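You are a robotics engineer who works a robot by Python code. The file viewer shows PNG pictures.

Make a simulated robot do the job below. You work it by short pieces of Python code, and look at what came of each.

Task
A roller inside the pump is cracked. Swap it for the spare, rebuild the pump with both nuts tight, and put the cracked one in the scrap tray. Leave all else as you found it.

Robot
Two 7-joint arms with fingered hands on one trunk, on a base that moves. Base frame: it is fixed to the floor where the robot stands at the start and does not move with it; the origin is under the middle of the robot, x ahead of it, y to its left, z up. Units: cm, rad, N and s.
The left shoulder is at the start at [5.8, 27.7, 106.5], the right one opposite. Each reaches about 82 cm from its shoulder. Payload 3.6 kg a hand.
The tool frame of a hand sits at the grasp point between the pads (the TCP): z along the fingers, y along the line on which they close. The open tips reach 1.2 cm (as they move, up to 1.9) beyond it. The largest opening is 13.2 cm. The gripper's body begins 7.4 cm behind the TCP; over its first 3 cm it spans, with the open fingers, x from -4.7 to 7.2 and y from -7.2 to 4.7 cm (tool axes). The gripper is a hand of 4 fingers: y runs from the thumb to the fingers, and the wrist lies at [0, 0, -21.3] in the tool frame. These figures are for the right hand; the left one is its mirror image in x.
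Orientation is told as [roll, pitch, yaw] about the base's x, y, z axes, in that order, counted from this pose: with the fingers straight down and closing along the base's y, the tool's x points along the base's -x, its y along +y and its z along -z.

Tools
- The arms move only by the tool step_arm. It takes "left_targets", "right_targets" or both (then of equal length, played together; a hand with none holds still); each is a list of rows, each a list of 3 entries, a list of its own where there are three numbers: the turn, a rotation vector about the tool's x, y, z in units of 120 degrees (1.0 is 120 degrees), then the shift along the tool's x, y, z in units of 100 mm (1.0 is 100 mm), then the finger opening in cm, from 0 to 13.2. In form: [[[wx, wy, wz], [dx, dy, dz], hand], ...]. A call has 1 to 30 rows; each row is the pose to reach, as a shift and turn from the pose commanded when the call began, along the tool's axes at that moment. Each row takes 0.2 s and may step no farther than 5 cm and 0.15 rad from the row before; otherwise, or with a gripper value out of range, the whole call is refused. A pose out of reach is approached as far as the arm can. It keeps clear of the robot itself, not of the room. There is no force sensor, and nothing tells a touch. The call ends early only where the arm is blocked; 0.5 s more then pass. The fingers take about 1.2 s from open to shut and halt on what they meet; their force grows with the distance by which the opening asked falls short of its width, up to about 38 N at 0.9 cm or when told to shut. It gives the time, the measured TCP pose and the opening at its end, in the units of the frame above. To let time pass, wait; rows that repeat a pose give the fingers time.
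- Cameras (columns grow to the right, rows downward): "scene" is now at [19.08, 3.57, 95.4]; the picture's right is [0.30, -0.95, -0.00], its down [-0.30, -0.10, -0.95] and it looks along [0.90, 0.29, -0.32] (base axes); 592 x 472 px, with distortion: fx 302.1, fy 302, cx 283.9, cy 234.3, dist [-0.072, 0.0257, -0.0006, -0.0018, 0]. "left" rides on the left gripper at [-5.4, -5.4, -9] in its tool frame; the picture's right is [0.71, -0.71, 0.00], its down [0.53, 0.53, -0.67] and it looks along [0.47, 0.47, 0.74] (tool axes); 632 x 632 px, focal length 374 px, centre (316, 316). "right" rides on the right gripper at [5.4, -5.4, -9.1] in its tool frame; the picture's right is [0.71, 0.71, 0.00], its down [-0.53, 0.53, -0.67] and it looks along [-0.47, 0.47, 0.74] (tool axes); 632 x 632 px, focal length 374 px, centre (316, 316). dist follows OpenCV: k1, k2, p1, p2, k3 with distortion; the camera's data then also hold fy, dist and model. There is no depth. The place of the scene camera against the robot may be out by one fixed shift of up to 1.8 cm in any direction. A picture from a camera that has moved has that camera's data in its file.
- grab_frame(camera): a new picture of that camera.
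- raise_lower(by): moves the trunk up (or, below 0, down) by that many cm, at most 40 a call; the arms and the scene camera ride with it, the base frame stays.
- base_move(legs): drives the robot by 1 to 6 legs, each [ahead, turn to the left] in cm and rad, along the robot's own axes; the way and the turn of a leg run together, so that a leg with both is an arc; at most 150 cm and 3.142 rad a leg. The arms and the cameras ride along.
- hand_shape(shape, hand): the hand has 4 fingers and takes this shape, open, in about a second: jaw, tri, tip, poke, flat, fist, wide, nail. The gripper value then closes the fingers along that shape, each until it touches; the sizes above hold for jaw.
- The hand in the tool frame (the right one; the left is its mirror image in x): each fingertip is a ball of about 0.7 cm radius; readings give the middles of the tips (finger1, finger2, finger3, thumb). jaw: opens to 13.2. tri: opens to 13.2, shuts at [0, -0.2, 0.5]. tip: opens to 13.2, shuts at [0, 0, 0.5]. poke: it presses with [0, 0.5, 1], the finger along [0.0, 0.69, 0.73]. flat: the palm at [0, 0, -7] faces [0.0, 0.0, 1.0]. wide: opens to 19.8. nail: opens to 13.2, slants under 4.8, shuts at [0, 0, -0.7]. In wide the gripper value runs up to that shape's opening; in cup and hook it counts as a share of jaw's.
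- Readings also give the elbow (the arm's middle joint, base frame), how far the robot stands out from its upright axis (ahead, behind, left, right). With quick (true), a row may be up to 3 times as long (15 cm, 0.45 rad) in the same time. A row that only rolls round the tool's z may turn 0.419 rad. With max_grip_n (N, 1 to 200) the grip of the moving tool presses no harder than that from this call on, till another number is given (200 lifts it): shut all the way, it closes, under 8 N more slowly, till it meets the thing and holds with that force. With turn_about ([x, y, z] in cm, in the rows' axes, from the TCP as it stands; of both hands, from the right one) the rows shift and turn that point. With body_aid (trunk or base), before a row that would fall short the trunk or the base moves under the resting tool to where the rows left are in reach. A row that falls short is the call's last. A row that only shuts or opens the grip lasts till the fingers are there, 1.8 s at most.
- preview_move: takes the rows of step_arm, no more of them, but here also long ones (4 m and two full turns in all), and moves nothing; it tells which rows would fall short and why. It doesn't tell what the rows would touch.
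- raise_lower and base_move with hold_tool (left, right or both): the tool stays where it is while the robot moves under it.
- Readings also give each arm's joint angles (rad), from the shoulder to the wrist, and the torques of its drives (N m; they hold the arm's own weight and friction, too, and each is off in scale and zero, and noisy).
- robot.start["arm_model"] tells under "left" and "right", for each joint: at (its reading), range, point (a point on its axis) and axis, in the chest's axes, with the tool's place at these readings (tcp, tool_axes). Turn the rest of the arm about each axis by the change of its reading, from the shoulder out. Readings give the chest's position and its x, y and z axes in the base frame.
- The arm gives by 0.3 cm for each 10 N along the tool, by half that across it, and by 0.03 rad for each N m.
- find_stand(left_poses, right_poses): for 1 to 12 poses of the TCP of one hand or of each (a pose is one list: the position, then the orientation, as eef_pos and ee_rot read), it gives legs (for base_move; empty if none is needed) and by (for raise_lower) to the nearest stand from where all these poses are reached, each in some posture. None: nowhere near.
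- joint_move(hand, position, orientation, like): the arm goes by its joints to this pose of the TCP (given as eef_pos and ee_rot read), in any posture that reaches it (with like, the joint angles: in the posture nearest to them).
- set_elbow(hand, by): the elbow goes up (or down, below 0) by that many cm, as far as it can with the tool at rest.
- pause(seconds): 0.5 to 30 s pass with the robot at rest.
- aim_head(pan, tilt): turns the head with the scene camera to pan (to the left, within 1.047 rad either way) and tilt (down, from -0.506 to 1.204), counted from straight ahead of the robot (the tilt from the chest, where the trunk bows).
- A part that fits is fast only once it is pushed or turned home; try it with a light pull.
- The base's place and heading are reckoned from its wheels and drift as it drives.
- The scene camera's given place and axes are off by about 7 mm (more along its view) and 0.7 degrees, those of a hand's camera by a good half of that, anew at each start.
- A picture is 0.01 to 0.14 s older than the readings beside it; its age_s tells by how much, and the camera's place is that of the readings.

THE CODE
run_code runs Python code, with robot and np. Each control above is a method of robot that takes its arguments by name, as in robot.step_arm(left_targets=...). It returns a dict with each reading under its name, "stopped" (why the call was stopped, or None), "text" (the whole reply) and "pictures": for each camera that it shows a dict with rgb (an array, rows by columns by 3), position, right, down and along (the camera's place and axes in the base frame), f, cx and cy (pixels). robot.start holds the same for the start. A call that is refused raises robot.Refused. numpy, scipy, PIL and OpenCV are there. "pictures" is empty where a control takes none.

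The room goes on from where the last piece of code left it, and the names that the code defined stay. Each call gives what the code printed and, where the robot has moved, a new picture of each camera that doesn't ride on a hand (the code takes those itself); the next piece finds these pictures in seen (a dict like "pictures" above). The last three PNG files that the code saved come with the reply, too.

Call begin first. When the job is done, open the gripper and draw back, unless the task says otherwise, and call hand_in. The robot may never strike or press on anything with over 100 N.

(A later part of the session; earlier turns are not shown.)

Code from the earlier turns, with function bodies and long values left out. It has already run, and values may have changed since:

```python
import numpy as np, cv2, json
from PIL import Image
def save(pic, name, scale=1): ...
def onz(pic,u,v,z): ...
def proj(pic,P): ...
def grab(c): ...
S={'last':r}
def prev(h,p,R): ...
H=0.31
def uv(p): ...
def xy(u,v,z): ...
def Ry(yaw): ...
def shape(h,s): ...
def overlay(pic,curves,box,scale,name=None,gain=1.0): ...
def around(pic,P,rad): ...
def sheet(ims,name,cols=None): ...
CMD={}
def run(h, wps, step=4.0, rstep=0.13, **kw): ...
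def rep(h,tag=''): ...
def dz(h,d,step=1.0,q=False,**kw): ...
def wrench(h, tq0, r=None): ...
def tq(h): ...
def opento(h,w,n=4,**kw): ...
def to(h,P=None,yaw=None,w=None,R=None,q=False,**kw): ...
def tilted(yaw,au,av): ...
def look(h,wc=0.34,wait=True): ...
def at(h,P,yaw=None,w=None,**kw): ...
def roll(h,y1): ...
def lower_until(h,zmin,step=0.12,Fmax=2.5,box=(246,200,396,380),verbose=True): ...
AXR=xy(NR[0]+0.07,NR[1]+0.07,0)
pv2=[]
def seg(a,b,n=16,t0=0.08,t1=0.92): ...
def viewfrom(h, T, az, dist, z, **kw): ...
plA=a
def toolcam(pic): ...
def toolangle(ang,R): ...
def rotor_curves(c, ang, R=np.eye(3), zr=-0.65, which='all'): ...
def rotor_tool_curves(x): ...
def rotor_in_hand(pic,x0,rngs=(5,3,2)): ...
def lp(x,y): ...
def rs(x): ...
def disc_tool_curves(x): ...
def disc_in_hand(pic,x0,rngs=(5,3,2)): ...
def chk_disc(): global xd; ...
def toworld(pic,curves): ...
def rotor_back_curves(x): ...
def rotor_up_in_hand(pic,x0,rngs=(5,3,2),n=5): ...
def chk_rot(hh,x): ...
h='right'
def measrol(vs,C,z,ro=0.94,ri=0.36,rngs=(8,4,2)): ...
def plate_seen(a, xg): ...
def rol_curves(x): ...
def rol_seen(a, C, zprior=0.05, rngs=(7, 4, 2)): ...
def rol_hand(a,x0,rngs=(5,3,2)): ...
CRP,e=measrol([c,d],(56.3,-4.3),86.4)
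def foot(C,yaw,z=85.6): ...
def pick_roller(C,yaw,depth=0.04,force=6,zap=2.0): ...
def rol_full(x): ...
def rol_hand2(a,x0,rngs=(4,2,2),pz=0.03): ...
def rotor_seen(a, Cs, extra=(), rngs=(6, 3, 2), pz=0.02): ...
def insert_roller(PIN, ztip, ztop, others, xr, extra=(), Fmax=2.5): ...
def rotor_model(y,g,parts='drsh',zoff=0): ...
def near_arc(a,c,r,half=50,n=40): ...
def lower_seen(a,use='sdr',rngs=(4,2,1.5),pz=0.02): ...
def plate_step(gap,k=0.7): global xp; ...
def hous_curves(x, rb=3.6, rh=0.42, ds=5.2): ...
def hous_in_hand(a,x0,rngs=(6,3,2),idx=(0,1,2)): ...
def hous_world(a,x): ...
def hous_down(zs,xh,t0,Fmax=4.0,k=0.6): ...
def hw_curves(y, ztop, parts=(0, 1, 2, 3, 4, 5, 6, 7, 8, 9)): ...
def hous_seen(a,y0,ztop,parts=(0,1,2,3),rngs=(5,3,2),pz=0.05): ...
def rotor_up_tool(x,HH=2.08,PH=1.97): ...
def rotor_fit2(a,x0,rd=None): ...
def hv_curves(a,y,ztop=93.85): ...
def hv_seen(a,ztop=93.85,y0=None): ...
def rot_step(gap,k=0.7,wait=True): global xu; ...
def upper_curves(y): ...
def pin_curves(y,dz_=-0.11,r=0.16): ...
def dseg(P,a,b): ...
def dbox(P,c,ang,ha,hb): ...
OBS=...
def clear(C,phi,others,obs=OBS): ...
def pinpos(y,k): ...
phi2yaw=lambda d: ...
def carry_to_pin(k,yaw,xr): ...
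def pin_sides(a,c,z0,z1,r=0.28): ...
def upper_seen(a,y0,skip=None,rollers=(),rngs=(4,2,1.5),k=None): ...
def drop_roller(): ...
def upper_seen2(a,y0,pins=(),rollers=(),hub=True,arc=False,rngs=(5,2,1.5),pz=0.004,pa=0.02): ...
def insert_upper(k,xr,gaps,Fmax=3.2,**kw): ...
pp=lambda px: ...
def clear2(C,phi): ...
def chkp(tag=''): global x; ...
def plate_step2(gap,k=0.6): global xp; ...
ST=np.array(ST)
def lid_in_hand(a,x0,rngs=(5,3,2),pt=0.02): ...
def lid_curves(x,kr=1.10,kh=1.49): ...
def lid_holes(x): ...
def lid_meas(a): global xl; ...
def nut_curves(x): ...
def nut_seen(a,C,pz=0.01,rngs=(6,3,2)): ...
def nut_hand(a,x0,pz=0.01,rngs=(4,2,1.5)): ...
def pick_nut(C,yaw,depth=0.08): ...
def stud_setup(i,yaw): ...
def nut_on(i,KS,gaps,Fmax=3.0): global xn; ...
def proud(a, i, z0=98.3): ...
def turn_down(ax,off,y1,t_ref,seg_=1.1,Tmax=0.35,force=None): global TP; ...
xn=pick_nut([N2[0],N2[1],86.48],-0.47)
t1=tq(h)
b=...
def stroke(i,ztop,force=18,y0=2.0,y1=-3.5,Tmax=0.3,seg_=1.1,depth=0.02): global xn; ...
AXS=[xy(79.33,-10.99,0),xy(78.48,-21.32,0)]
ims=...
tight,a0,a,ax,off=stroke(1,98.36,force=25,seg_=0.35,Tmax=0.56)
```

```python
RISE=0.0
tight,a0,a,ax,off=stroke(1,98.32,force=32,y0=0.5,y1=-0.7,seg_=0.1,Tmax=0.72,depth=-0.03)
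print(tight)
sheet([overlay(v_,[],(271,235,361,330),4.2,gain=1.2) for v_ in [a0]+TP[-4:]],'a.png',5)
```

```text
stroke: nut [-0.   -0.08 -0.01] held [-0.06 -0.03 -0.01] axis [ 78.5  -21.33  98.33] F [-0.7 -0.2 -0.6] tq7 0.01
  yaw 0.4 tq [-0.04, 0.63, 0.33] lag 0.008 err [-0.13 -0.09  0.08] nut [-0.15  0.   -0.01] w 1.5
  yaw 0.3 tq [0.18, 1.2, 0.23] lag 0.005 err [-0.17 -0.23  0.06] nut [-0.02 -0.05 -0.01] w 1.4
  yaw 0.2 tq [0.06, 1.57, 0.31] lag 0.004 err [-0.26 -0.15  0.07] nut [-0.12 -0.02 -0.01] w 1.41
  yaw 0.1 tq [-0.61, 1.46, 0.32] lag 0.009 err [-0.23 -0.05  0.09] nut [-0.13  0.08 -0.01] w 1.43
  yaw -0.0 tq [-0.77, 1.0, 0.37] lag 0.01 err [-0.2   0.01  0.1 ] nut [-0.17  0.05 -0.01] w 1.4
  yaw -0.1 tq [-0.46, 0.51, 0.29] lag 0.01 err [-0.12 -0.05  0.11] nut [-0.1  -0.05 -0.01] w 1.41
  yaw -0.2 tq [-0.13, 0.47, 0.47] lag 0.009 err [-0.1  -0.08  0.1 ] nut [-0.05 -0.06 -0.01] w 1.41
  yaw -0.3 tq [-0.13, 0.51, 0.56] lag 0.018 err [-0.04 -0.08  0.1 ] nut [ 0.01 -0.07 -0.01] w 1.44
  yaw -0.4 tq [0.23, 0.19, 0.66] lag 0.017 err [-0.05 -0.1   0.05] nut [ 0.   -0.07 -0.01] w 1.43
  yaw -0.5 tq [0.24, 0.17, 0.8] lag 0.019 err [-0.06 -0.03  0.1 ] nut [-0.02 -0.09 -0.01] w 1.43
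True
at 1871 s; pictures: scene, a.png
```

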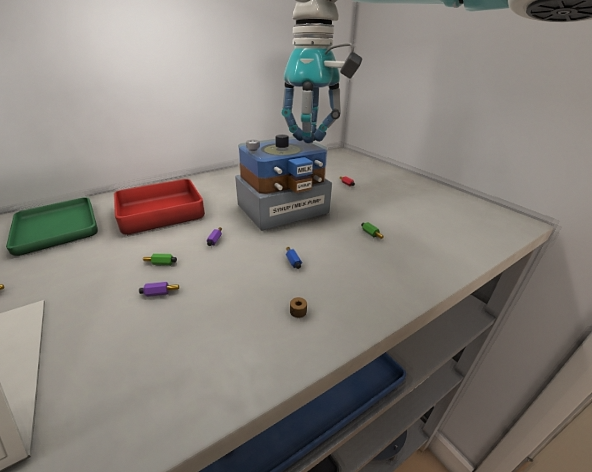

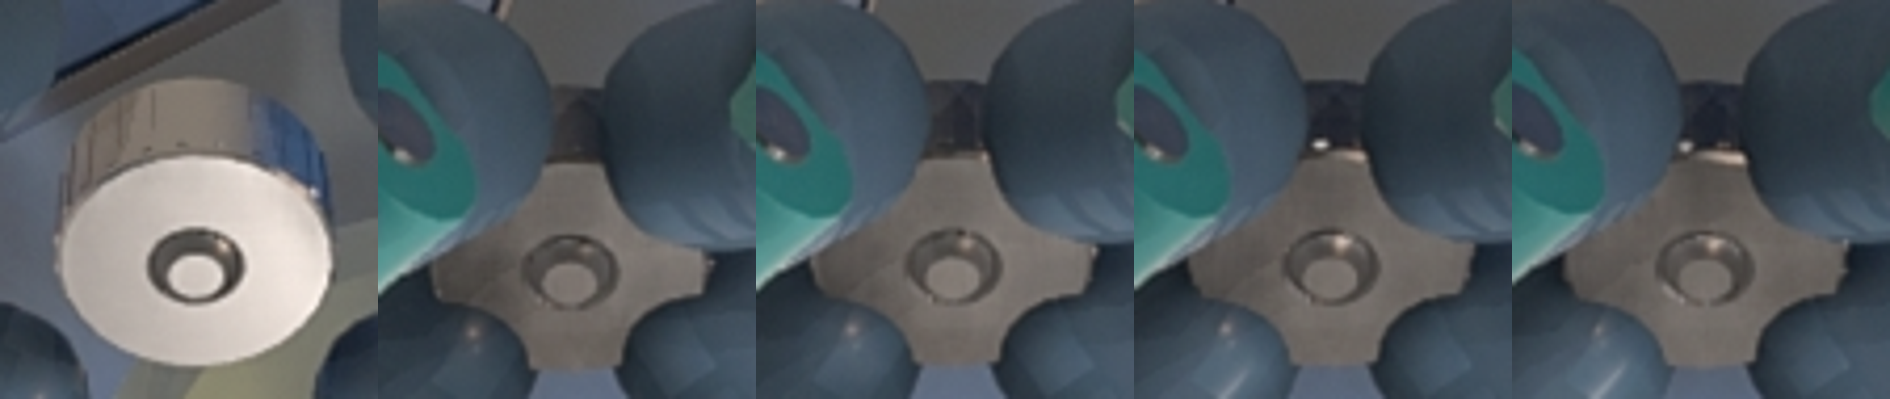

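```python
run(h,[(None,None,w) for w in (2.0,2.6,3.0,3.3,3.3,3.3)]); m1=look(h); dz(h,2.2,q=True); m2=look(h)
for v_ in (m1,m2):
    x,bst,im=proud(v_,1); print(x,np.round(bst,2))
at(h,[ST[0][0],ST[0][1],100.6],None,q=True,step=3); dz(h,-1.9,q=True,step=2) if False else None
def retest(i,ztop,y0,y1,force,Tmax):
    global xn
    at(h,[ST[i][0],ST[i][1],ztop+2.0],None,q=True); roll(h,y0); C=[ST[i][0],ST[i][1],ztop]
    a=look(h); x,e=nut_seen(a,C)
    run(h,[(CMD[h][0]+CMD[h][1]@np.array([x[0]*0.7,(x[1]+0.08)*0.7,x[2]]),None,None)],step=0.7)
    for it in range(3):
        a=look(h); x,e=nut_seen(a,C)
        if np.hypot(x[0],x[1]+0.08)<0.07 and abs(x[2])<0.08 or it==2: break
        run(h,[(CMD[h][0]+CMD[h][1]@(np.array([x[0],x[1]+0.08,x[2]])*0.65),None,None)])
    run(h,[(None,None,0)]*3,max_grip_n=force)
    b=look(h,wait=False); xn,e=nut_hand(b,x); off=np.r_[xn[:2],0]; ax=CMD[h][0]+CMD[h][1]@off; print(xn,uv(ax))
    return turn_down(ax,off,y1,0.04,seg_=0.1,Tmax=Tmax)
tight,a=retest(0,98.32,0.5,-0.7,30,0.62)
run(h,[(None,None,w) for w in (2.0,2.6,3.0,3.3,3.3,3.3)]); m3=look(h); dz(h,2.2,q=True); m4=look(h)
ims=[]
for v_,i in ((m1,1),(m2,1),(m3,0),(m4,0)):
    x,bst,im=proud(v_,i); print(x,np.round(bst,2)); ims.append(im)
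sheet(ims,'a.png')
```

```text
[ 78.515 -21.37 ] [ 0.08  0.28 22.  ]
[ 78.506 -21.343] [ 0.08  0.28 22.  ]
[-0.042  0.006 -0.004] [ 79.275 -11.048  98.422]
  yaw 0.41 tq [-0.36, 0.47, 0.13] lag 0.004 err [-0.09 -0.03 -0.08] nut [-0.2   0.05 -0.01] w 1.63
  yaw 0.32 tq [-0.48, 0.39, -0.04] lag 0.002 err [-0.01 -0.07 -0.05] nut [-0.07  0.02 -0.01] w 1.63
  yaw 0.22 tq [-0.11, -0.17, 0.22] lag 0.004 err [-0.02 -0.06 -0.01] nut [-0.05  0.   -0.  ] w 1.63
  yaw 0.13 tq [-0.28, -0.34, 0.26] lag 0.01 err [-0.05 -0.03 -0.  ] nut [-0.05  0.03 -0.  ] w 1.64
  yaw 0.04 tq [-0.62, -0.07, 0.42] lag 0.015 err [-0.01 -0.05  0.01] nut [-0.01  0.02 -0.  ] w 1.64
  yaw -0.05 tq [-0.72, -0.15, 0.58] lag 0.017 err [ 0.08 -0.04  0.  ] nut [ 0.03 -0.01 -0.  ] w 1.64
  yaw -0.15 tq [-0.56, 0.09, 0.75] lag 0.018 err [ 0.08 -0.06  0.  ] nut [ 0.06  0.   -0.  ] w 1.67
[ 78.515 -21.37 ] [ 0.08  0.28 22.  ]
[ 78.506 -21.343] [ 0.08  0.28 22.  ]
[ 79.353 -11.028] [ 0.1   0.37 24.  ]
[ 79.297 -10.953] [ 0.11  0.34 24.  ]
at 1894 s; pictures: scene, a.png
```

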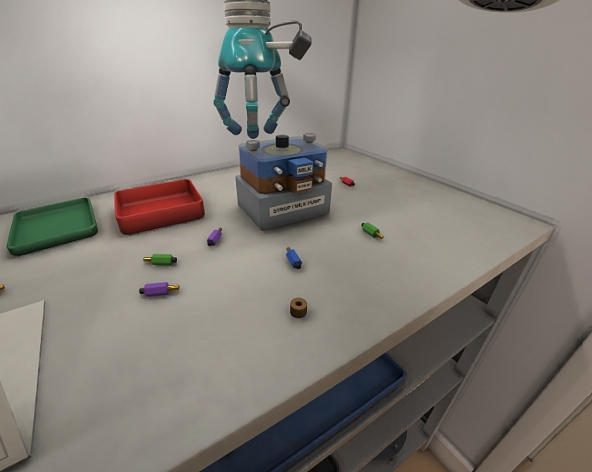

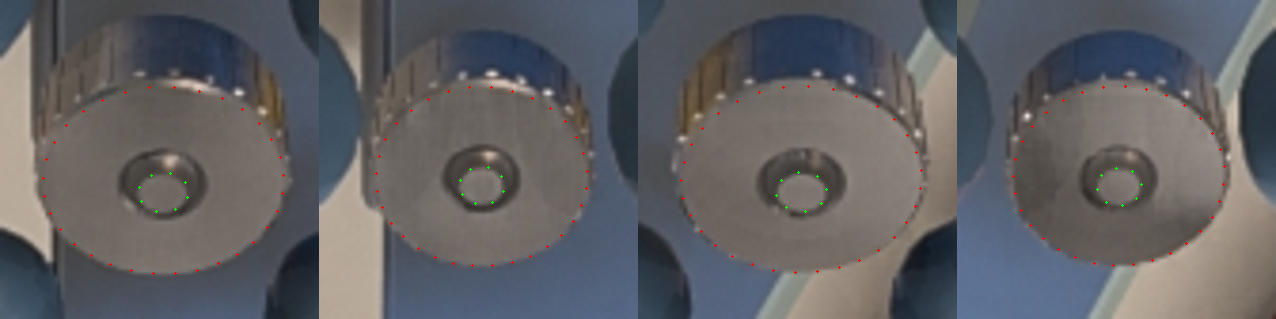

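```python
at(h,[76,-2,102],-0.47,q=True,step=3); opento(h,9.0)
at(h,[80,3,100],-0.47,q=True,step=3); ta=look(h); rep(h)
save(ta,'a.png',1.5)
YT=np.radians(90-135-90)+H; print(YT)
for tl in (0.4,0.5,0.6):
    R=tilted(-0.47,0,-tl); print(tl,uv(R[:,2])); prev(h,xy(90,4,87.3),R)
```

```text
width 8.89 tips [[5.17, 0.02, 0.45], [-0.05, 5.06, 0.47], [-5.14, 0.02, 0.51], [0.06, -5.08, 0.46]]
 right cmd [80.06  3.11 99.94] err [0.04 0.19 0.3 ] rerr [-0.002 -0.002 -0.   ] w 8.89 q7 -0.098 elb [ 56. -13. 120.] tq [16.44, 5.36, 4.18, 1.48, 0.01, -0.05, 0.02]
-2.046194490192345
0.4 [ 0.389 -0.    -0.921]
right hand would fall short: row 2 (row 2: the arm is stretched; short by 1.5 cm and 0.035 rad; the last pose is in reach with the trunk moved by -5.0 cm; with body_aid the robot looks for a place from which the rows are in reach)
right fingertips at the last pose, as now bent (base frame): [[80.4, 33.6, 85.1], [86.8, 35.6, 88.0], [89.0, 28.7, 88.0], [82.7, 26.7, 85.2]]
0.5 [ 0.479  0.    -0.878]
every row is in reach
right fingertips at the last pose, as now bent (base frame): [[80.6, 33.7, 84.8], [86.7, 35.6, 88.3], [88.9, 28.7, 88.3], [82.9, 26.8, 84.9]]
0.6 [ 0.565  0.    -0.825]
every row is in reach
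right fingertips at the last pose, as now bent (base frame): [[80.8, 33.7, 84.5], [86.5, 35.5, 88.6], [88.7, 28.7, 88.6], [83.1, 26.8, 84.6]]
at 1898 s; pictures: scene, a.png
```

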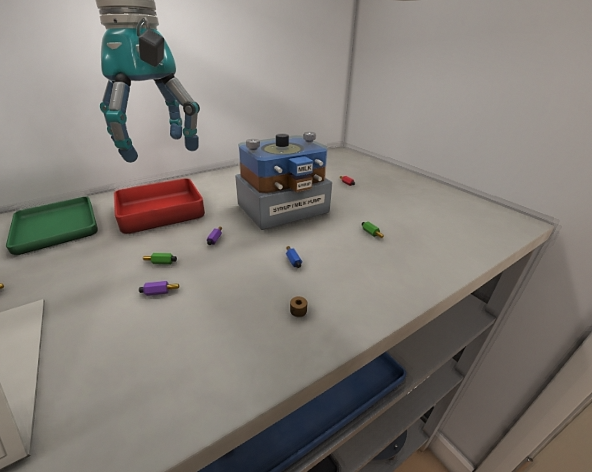

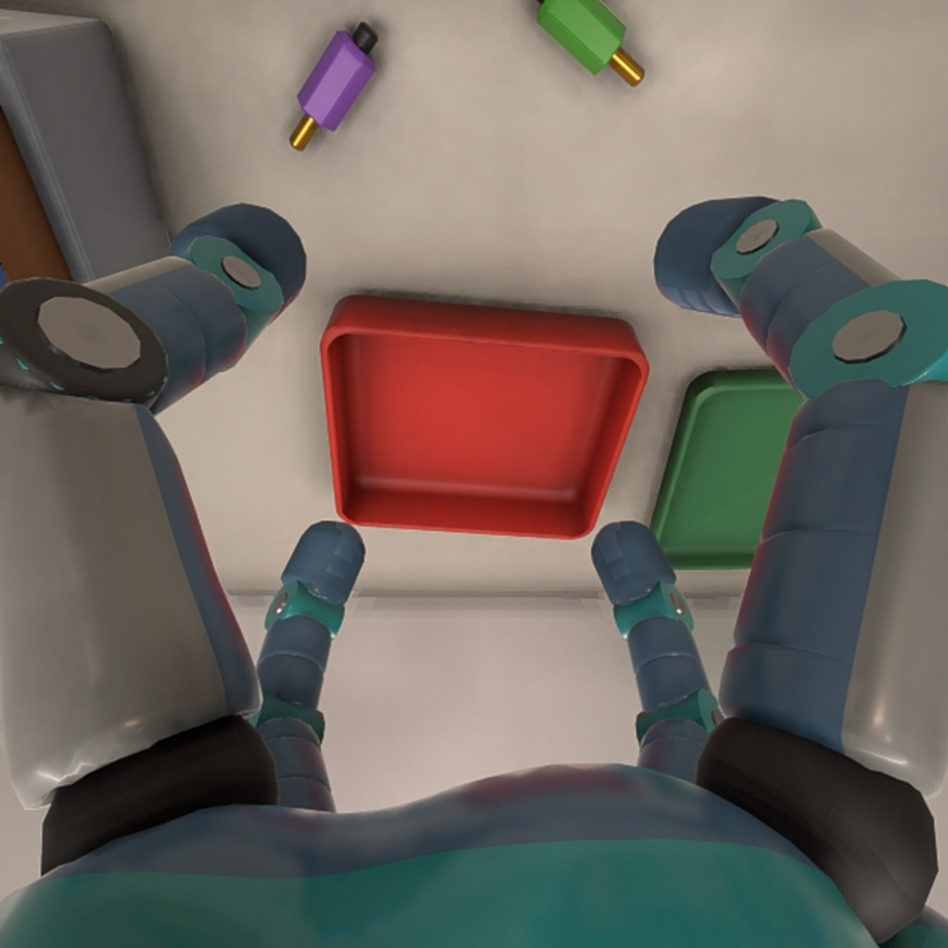

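```python
f_=lambda px,z:uv(onz(ta,px[0]/1.5,px[1]/1.5,z))
print('foot',f_((480,306),85.02))
for z in (87.5,88,88.5): print(z,[np.round(f_(p,z)[:2],1) for p in ((480,337),(326,430),(620,450),(465,531))])
at(h,[CRP[0],CRP[1],100],-0.47,q=True,step=3)
at(h,[CRP[0],CRP[1],91.5],-0.47,q=True,step=3); opento(h,3.2,5)
xr=pick_roller([CRP[0],CRP[1],86.40],-0.47,depth=0.2,force=8)
```

```text
foot [84.106  3.403 85.02 ]
87.5 [array([84.3,  3.4]), array([89.3, -4. ]), array([90.5, 10.5]), array([96.6,  2.7])]
88 [array([84.1,  3.4]), array([89. , -3.9]), array([90.1, 10.3]), array([96. ,  2.7])]
88.5 [array([83.8,  3.4]), array([88.6, -3.7]), array([89.7, 10.1]), array([95.5,  2.7])]
width 3.13 tips [[2.18, 0.01, 0.58], [-0.04, 2.16, 0.51], [-2.31, 0.0, 0.51], [-0.01, -2.32, 0.45]]
seen [ 0.035 -0.233  2.064] 0.29
seen [-0.068 -0.115  0.73 ] 0.28
seen [-0.041  0.082  0.287] 0.22 [ 0.3 -0.   0.5]
held [-0.083 -0.064  0.142 -0.007 -0.008] 0.24 2.1 [[1.32, -0.01, 0.32], [0.06, 1.18, 0.35], [-1.4, -0.02, 0.27], [0.03, -1.33, 0.41]]
up [-0.066 -0.082  0.101 -0.026  0.017] 0.22 2.11
at 1912 s; pictures: scene, a.png
```

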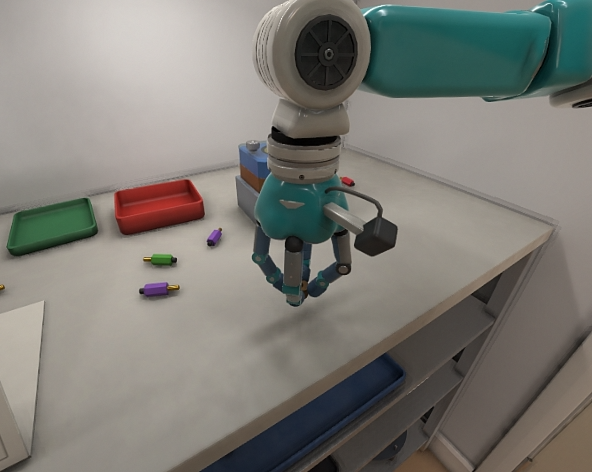

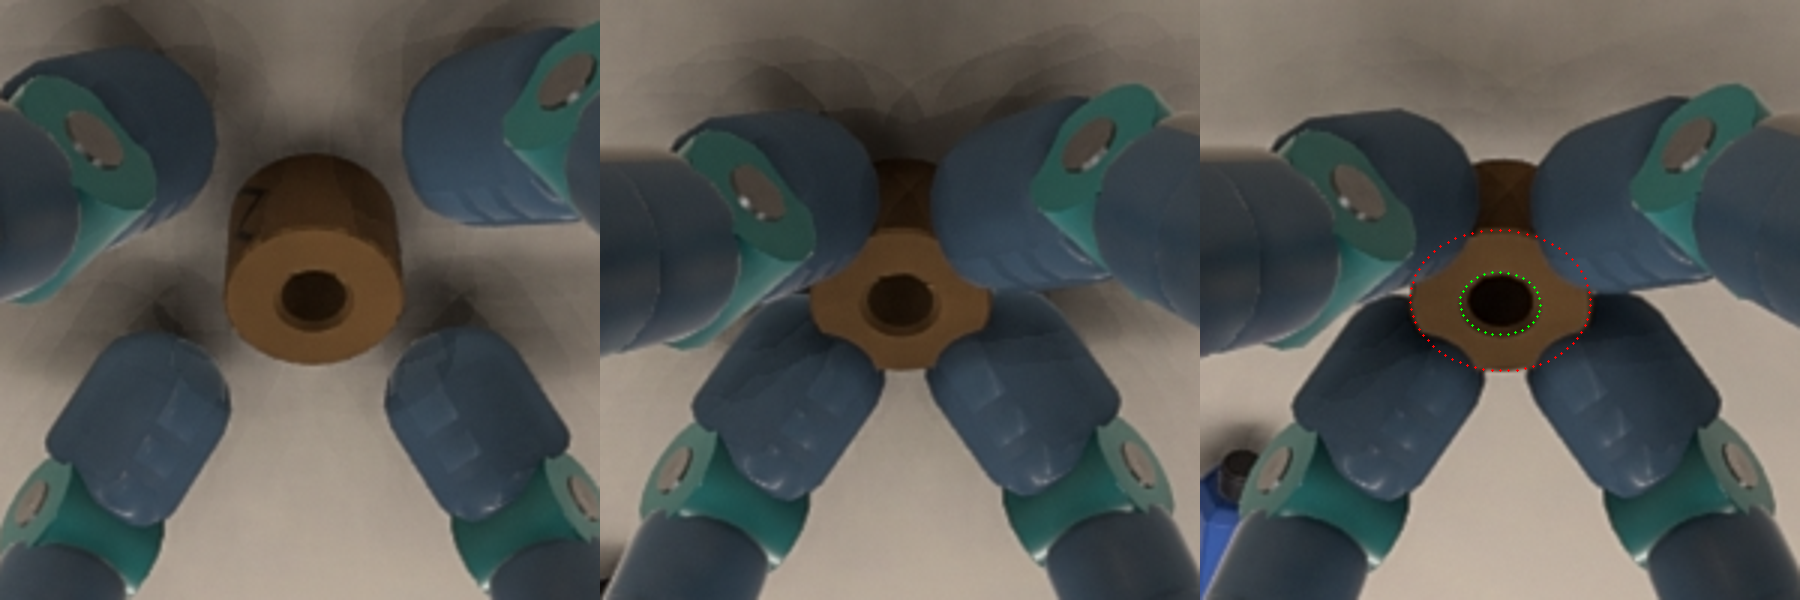

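```python
dz(h,96-CMD[h][0][2],step=3,q=True)
to(h,[66,3.3,96],q=True,step=3)
RT=tilted(-0.47,0,-0.54)
to(h,[78,3.3,96],R=RT,q=True,step=3)
b=look(h,wait=False); xr,e=rol_hand(b,xr); print(xr,S['last']['right_width']); assert S['last']['right_width']>1.4
prev(h,xy(90.4,3.3,95),RT)
to(h,[90.4,3.3,95],q=True,step=3); rep(h)
to(h,[90.4,3.3,89.0],q=True,step=2); rep(h)
b=look(h); xr,e=rol_hand(b,xr); print(xr,S['last']['right_width'])
sN=grab('scene')
sheet([Image.fromarray(b['rgb']).resize((880,880),Image.BICUBIC),overlay(sN,[],around(sN,xy(86,4,90),80),5.5)],'a.png')
```

```text
[-0.049 -0.096  0.059  0.014  0.042] 2.12
every row is in reach
right fingertips at the last pose, as now bent (base frame): [[84.4, 31.6, 94.2], [85.9, 32.1, 95.1], [86.5, 30.3, 95.2], [84.9, 29.8, 94.1]]
 right cmd [90.4  3.3 95. ] err [ 0.03 -0.06  0.01] rerr [0.002 0.003 0.   ] w 2.08 q7 -0.012 elb [ 55. -13. 116.] tq [16.8, 4.68, 4.06, 1.38, -0.25, 0.34, 0.06]
 right cmd [90.4  3.3 89. ] err [ 0.11 -0.01  0.12] rerr [ 0.003  0.001 -0.   ] w 2.08 q7 -0.051 elb [ 55. -10. 114.] tq [16.41, 5.07, 3.45, 1.45, -0.29, 0.13, 0.04]
[-0.064 -0.08   0.097 -0.005  0.032] 2.07
at 1919 s; pictures: scene, a.png
```

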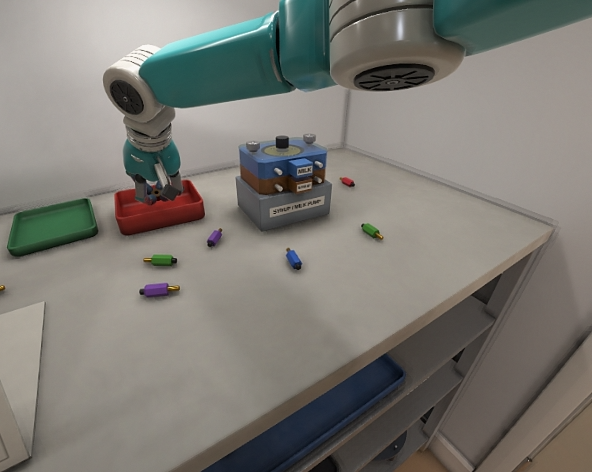

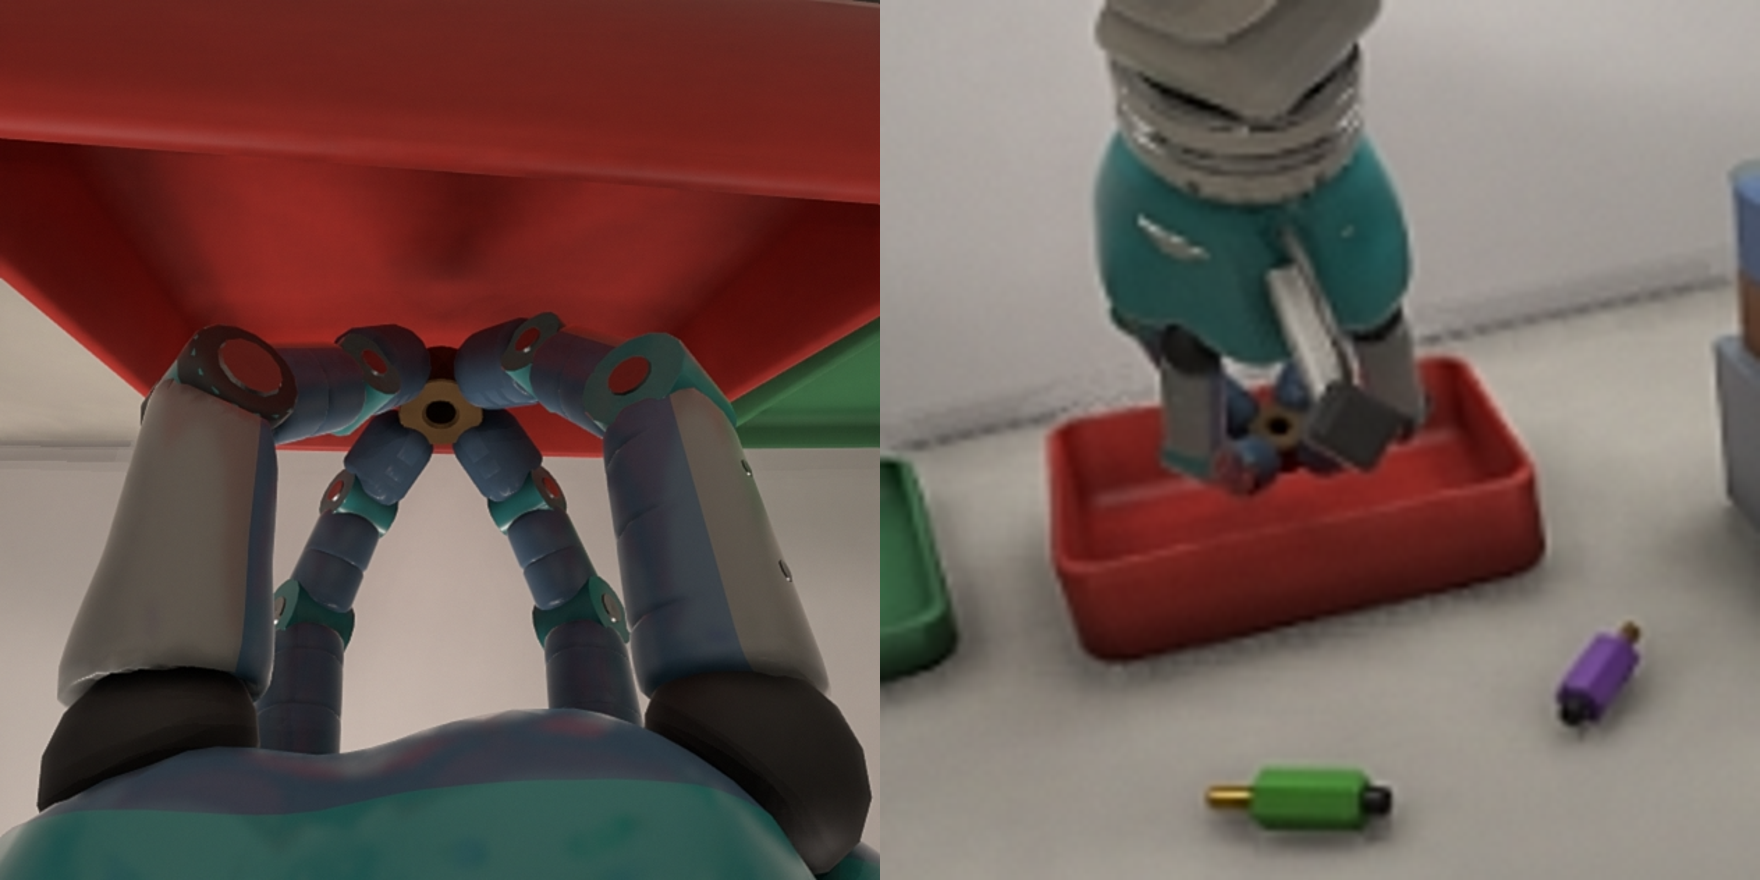

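```python
dz(h,-1.3,q=True)
o=lower_until(h,86.8,step=0.13,Fmax=1.8)
dz(h,0.2,q=True)
run(h,[(None,None,w) for w in (1.7,2.1,2.5,2.9,2.9,2.9)]); a=look(h)
run(h,[(CMD[h][0]+xy(-0.8,0,2.5),None,None)],step=0.9); b=look(h)
run(h,[(CMD[h][0]+xy(-2,0,6),None,None)],step=2); c=look(h)
sheet([Image.fromarray(v_['rgb']) for v_ in (a,b,c)],'a.png')
```

```text
z 87.57 err [ 0.12 -0.01  0.09] F [-0.9 -0.  -0.4] w 2.08
  z 87.44 err [0.15 0.11 0.17] F [-0.8  0.  -0.4] w 2.09
  z 87.31 err [0.09 0.13 0.25] F [-0.5  0.1 -0.1] w 2.1
  z 87.18 err [ 0.04 -0.02  0.2 ] F [-0.6 -0.2  0.3] w 2.08
  z 87.05 err [ 0.16 -0.05  0.06] F [-0.2 -0.3 -0.4] w 2.09
  z 86.92 err [ 0.07 -0.07  0.21] F [-0.3  0.3 -0.1] w 2.09
  z 86.8 err [ 0.11 -0.1   0.31] F [-0.2 -0.   2.9] w 2.12
at 1932 s; pictures: scene, a.png
```

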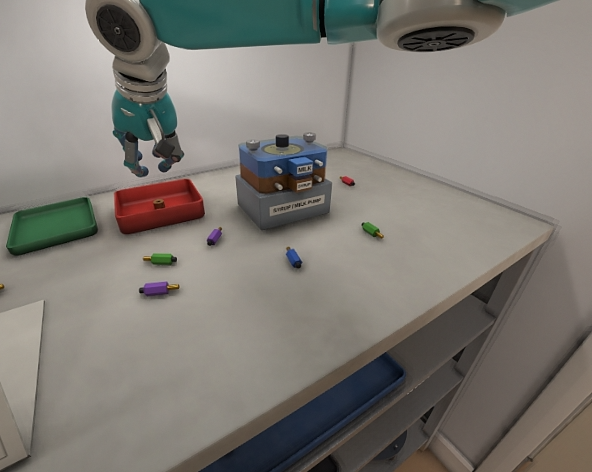

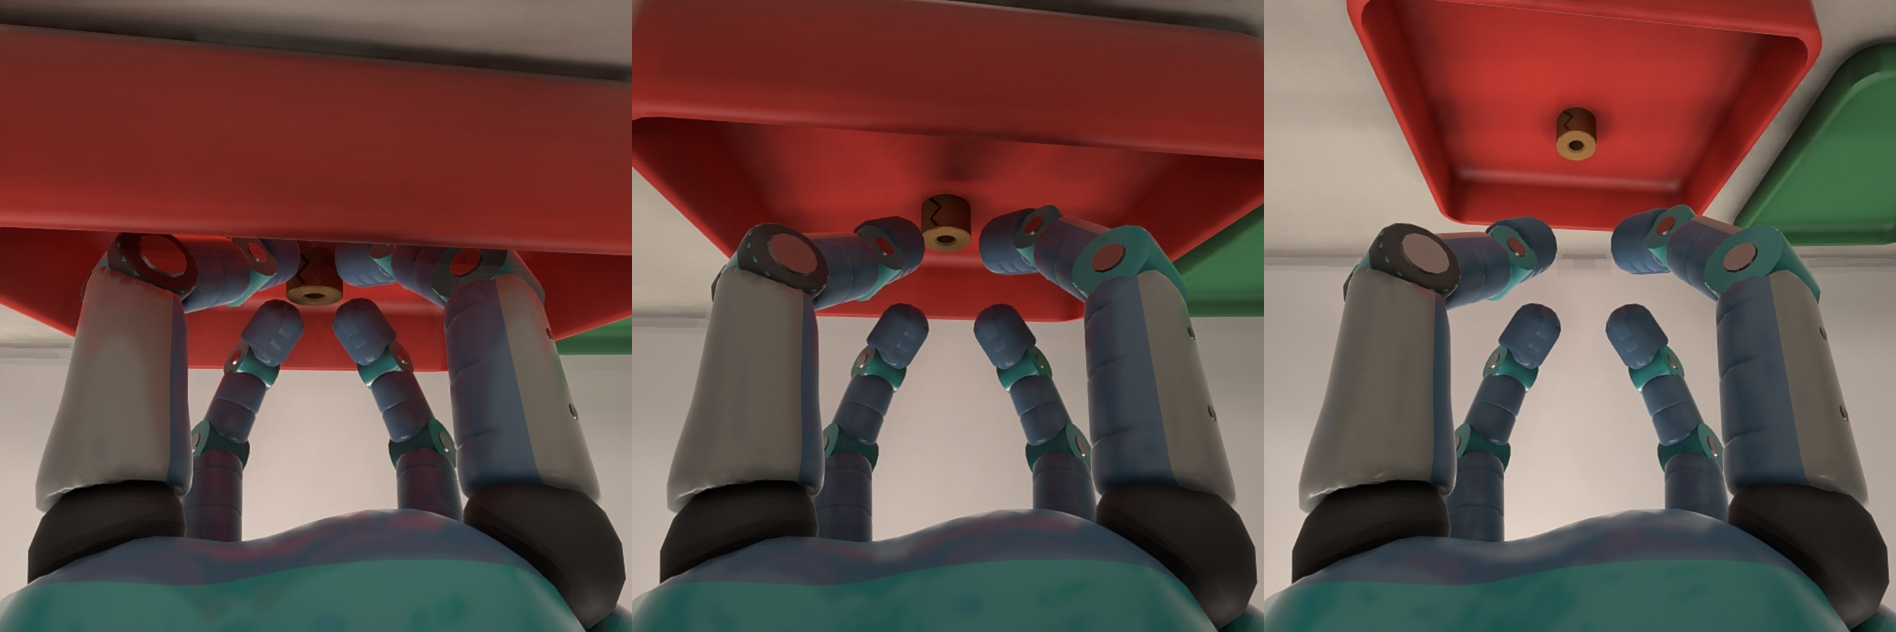

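```python
to(h,[76,3,99],q=True,step=3)
to(h,[64,-3,101],R=Ry(-0.47),q=True,step=3); opento(h,7.0)
GP=np.array([64.15,-23.93])
at(h,[GP[0]-1,GP[1],101],-0.47,q=True,step=3)
gv=[viewfrom(h,GP,np.radians(180),0.5,90.5,q=True,step=3)]
gv.append(viewfrom(h,GP,np.radians(-97),0.5,90.5,q=True)); rep(h)
# earlier pictures that show the plug at its first place
P0=xy(65.78,-21.29,85.7); cands=[]
for k,v in list(globals().items()):
    vs=[(k,v)] if isinstance(v,dict) and 'rgb' in v else [(f'{k}[{i}]',w) for i,w in enumerate(v) if isinstance(w,dict) and 'rgb' in w] if isinstance(v,(list,tuple)) else []
    for n,w in vs:
        try:
            dist=np.linalg.norm(np.array(w['position'])-P0); q=proj(w,P0)[0]
            if dist<32 and 25<q[0]<607 and 25<q[1]<607 and (P0-np.array(w['position']))@np.array(w['along'])>0:
                px=w['rgb'][int(q[1])-2:int(q[1])+3,int(q[0])-2:int(q[0])+3].reshape(-1,3).mean(0)
                if px[1]>px[0]*1.2 and px[1]>px[2]*1.5: cands.append((dist,n,w))
        except Exception as e: pass
cands.sort(key=lambda t:t[0]); print([(n,round(float(d),1)) for d,n,w in cands])
ims=[overlay(v_,[],around(v_,xy(*GP,85.7),80),3) for v_ in gv]+[overlay(w,[],around(w,P0,int(1150/d)),240/int(1150/d)) for d,n,w in cands[:6]]
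sheet(ims,'a.png',4)
```

```text
width 6.98 tips [[4.14, 0.01, 0.45], [0.01, 4.1, 0.49], [-4.1, 0.01, 0.57], [-0.06, -4.17, 0.43]]
 right cmd [ 64.09 -24.43  90.5 ] err [0.05 0.07 0.2 ] rerr [-0.002  0.003 -0.004] w 7.0 q7 -1.599 elb [ 40. -39. 118.] tq [10.19, 8.53, 5.85, 0.37, 0.0, -0.06, 0.03]
[('ro0', 25.6), ('plA', 25.6), ('rotref[0]', 26.4), ('rotref[1]', 26.7), ('rotref[2]', 27.1), ('rotref[3]', 27.6), ('rotref[4]', 28.1), ('pv2[1]', 28.4), ('rotref[5]', 30.0), ('pv2[2]', 30.6), ('fr', 31.8), ('uviews[2]', 31.8)]
at 1943 s; pictures: scene, a.png
```

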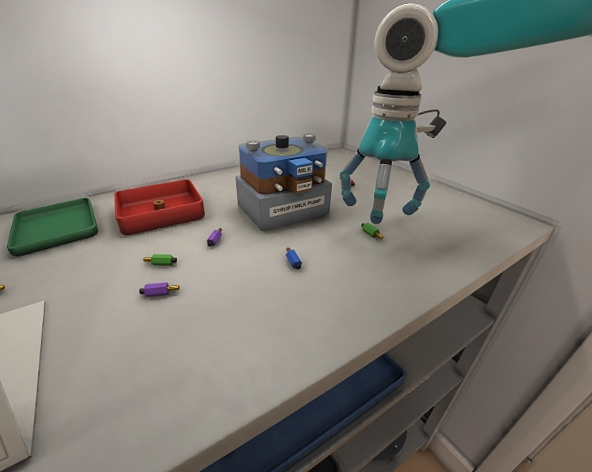

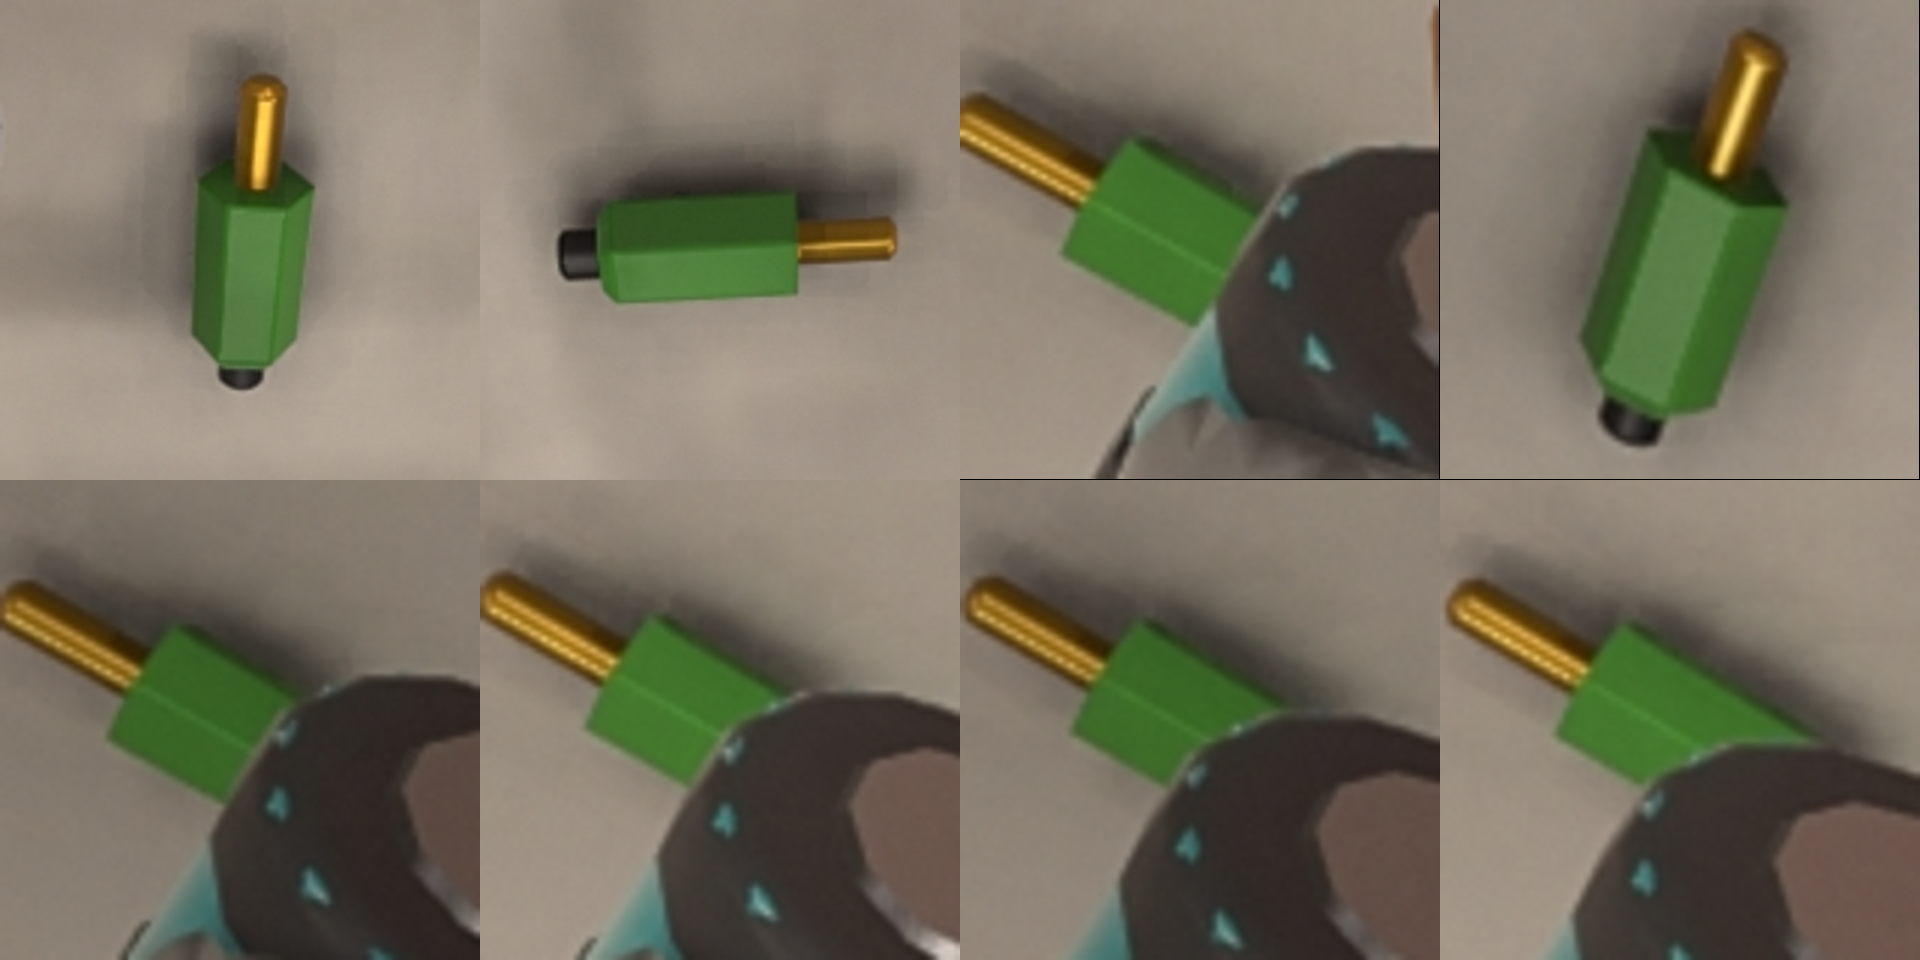

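```python
bx=around(gv[1],xy(*GP,85.7),80); g_=lambda px:uv(onz(gv[1],bx[0]+px[0]/3-0.5,bx[1]+px[1]/3-0.5,85.68))[:2]
En,Tn,Bn0,Bn1=g_((559-480,254)),g_((897-480,238)),g_((600-480,252)),g_((797-480,243)); print(En,Tn,Bn0,Bn1)
angn=np.arctan2(*(En-Tn)[::-1]); Cn=(Bn0+Bn1)/2; print(np.degrees(angn),Cn,np.linalg.norm(En-Tn))
T0=np.array([63.75,-20.14]); E0=np.array([67.81,-22.43]); ang0=np.arctan2(*(E0-T0)[::-1])
C0=(T0+E0)/2+np.array([np.cos(ang0),np.sin(ang0)])*((Cn-(En+Tn)/2)@np.array([np.cos(angn),np.sin(angn)])); print(np.degrees(ang0),C0)
OB3={'pump':OBS['pump'],'blueplug':OBS['blueplug']}
print(clear(Cn,angn+np.pi/2,[],OB3),clear(C0,ang0+np.pi/2,[],OB3))
def plugc(C,ang,z=85.68): d=np.array([np.cos(ang),np.sin(ang)]); return [seg(xy(*(C-d*2.75),z),xy(*(C+d*1.95),z),10,0,1)]
sheet([overlay(plA,plugc(C0,ang0),around(plA,P0,60),5),overlay(pv2[1],plugc(C0,ang0),around(pv2[1],P0,60),5),overlay(gv[0],plugc(Cn,angn),around(gv[0],xy(*GP,85.7),75),4)],'a.png')
```

```text
[ 66.455 -24.033] [ 61.722 -23.68 ] [ 65.875 -23.991] [ 63.113 -23.78 ]
-4.2623466695018175 [ 64.494 -23.885] 4.7459997689517595
-29.424711300685438 [ 66.134 -21.485]
(np.float64(0.9371397009809247), 'pump') (np.float64(1.4163297044883802), 'pump')
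at 1943 s; pictures: a.png
```

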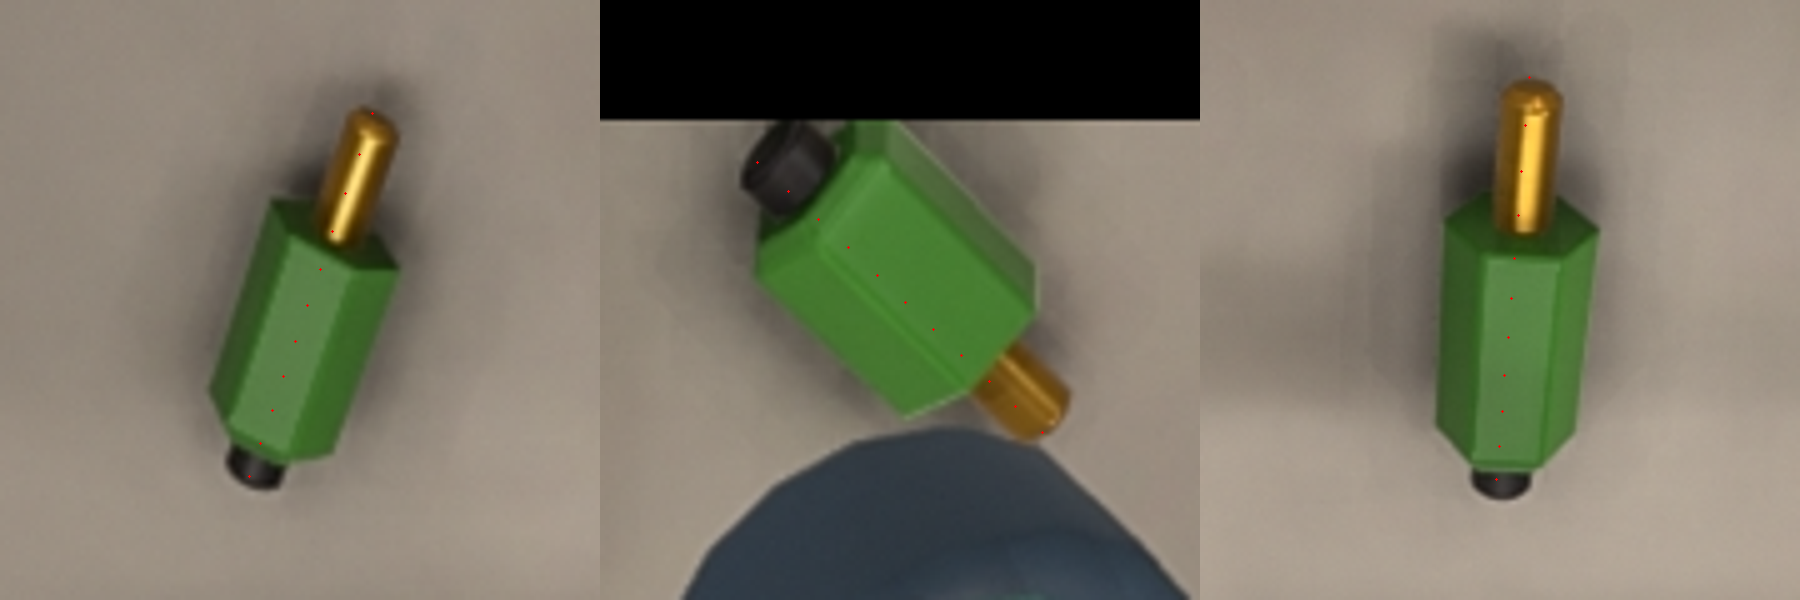

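```python
Y0=phi2yaw(np.degrees(angn)+90); Y1=phi2yaw(np.degrees(ang0)+90)
at(h,[Cn[0]-2.5,Cn[1]-1.5,93],Y0,q=True)
shape(h,'tip'); opento(h,2.6,6)
at(h,[Cn[0],Cn[1],90],Y0,q=True,step=2)
at(h,[Cn[0],Cn[1]-0.1,87.4],Y0,q=True,step=1.3); a=look(h); print(uv(a['fp']),Cn)
run(h,[(CMD[h][0]+xy(*((Cn-uv(a['fp'])[:2])*0.7),86.5-a['fp'][2]),None,None)],step=0.6)
o=lower_until(h,CMD[h][0][2]-0.22,step=0.11,Fmax=1.8)
a=look(h); print(uv(a['fp']))
run(h,[(None,None,w) for w in (2.2,1.8,1.4,1.0,0,0,0)],max_grip_n=4)
b=look(h); print(S['last']['right_width'],S['last']['right_fingertips'])
dz(h,0.4,q=True); c=look(h); print(S['last']['right_width'])
sheet([overlay(v_,[],(196,176,436,416),2.6) for v_ in (a,b,c)],'a.png')
```

```text
width 2.43 tips [[9.62, 0.06, -1.05], [0.01, 1.88, 0.59], [-9.63, -0.01, -0.91], [0.02, -1.97, 0.69]]
[ 64.572 -23.849  87.362] [ 64.494 -23.885]
  z 86.37 err [-0.03 -0.03  0.23] F [ 0.2 -0.1  0.1] w 2.43
  z 86.26 err [-0.05 -0.02  0.16] F [ 0.2 -0.4 -0.4] w 2.43
[ 64.449 -23.947  86.387]
1.68 [[8.46, -0.02, -0.05], [0.06, 1.02, 0.26], [-8.38, -0.01, 0.04], [0.01, -1.17, 0.43]]
1.64
at 1957 s; pictures: scene, a.png
```

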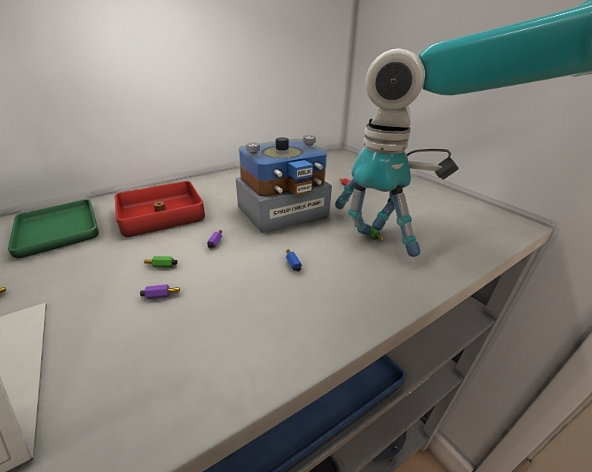

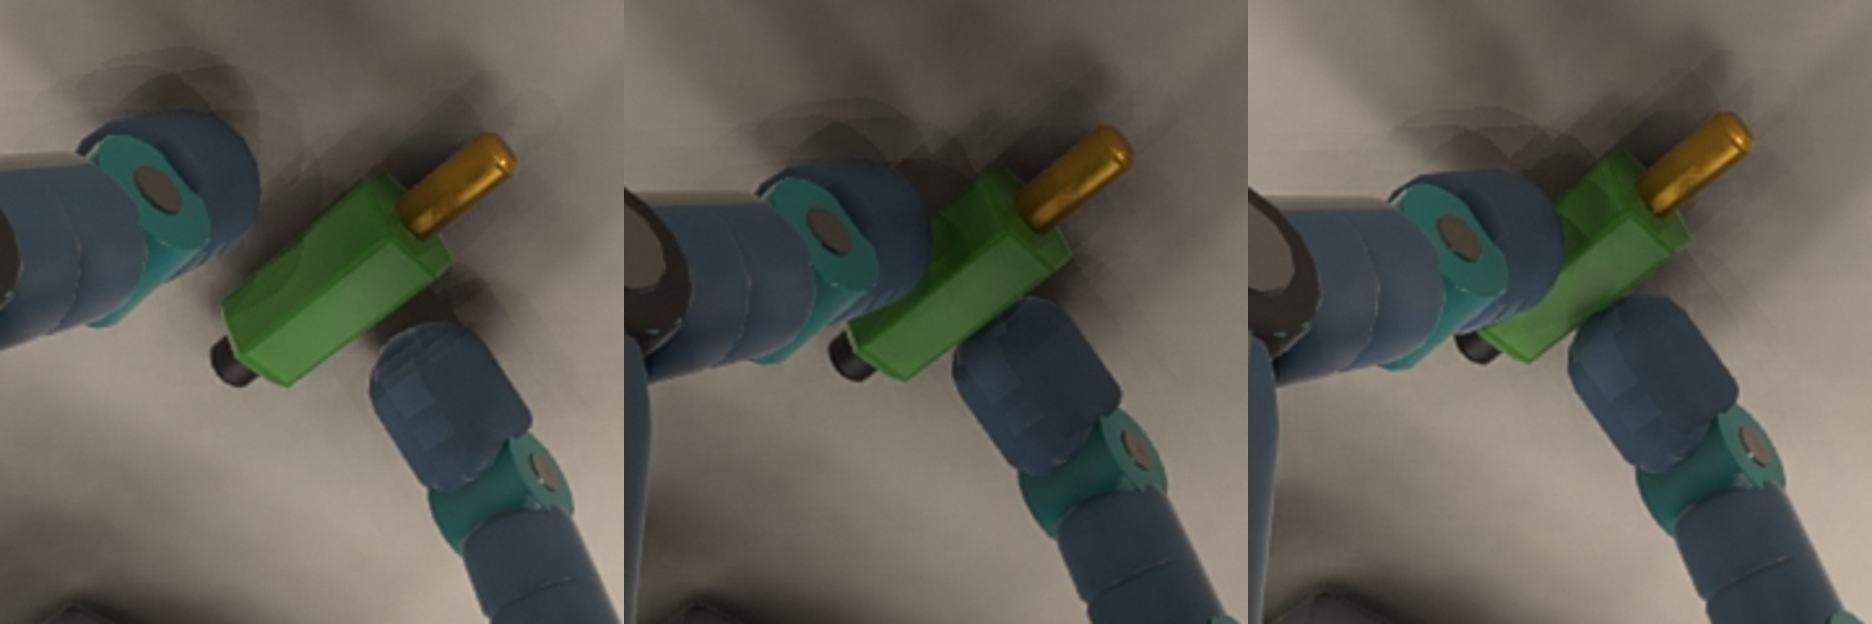

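```python
run(h,[(None,None,w) for w in (1.6,2.0,2.4,2.4,2.4)])
dz(h,-0.4,q=True); t0=tq(h)
o=lower_until(h,CMD[h][0][2]-0.35,step=0.1,Fmax=1.5)
a=look(h); print(uv(a['fp']),S['last']['right_fingertips']); p=CMD[h][0].copy()
run(h,[(p+[0,0,-d_],None,w) for d_,w in ((0.0,2.0),(0.02,1.6),(0.08,1.2),(0.15,0.8),(0.2,0.4),(0.22,0.4),(0.22,0.4))],max_grip_n=4)
b=look(h); print(S['last']['right_width'],S['last']['right_fingertips'],uv(b['fp']),np.round(wrench(h,t0),1))
dz(h,0.5,step=0.25,q=True); c=look(h); print(S['last']['right_width'],uv(c['fp']))
sheet([overlay(v_,[],(196,176,436,416),2.6) for v_ in (a,b,c)],'a.png')
```

```text
z 86.16 err [-0.01 -0.01  0.05] F [ 0.7 -0.1  0.3] w 2.3
  z 86.06 err [-0.02  0.01  0.14] F [ 0.3 -0.5  1.3] w 2.31
  z 85.96 err [-0.02 -0.    0.2 ] F [-0.   0.3  2.7] w 2.48
[ 64.464 -23.933  86.113] [[9.52, -0.08, -0.8], [0.02, 1.87, 0.49], [-9.52, 0.03, -0.88], [-0.02, -1.75, 0.44]]
2.02 [[8.33, -0.01, 0.02], [0.0, 1.33, 0.3], [-8.51, 0.05, -0.02], [0.0, -1.41, 0.41]] [ 64.508 -23.979  85.977] [-0.7 -0.9  3.7]
1.96 [ 64.426 -23.961  86.366]
at 1965 s; pictures: scene, a.png
```

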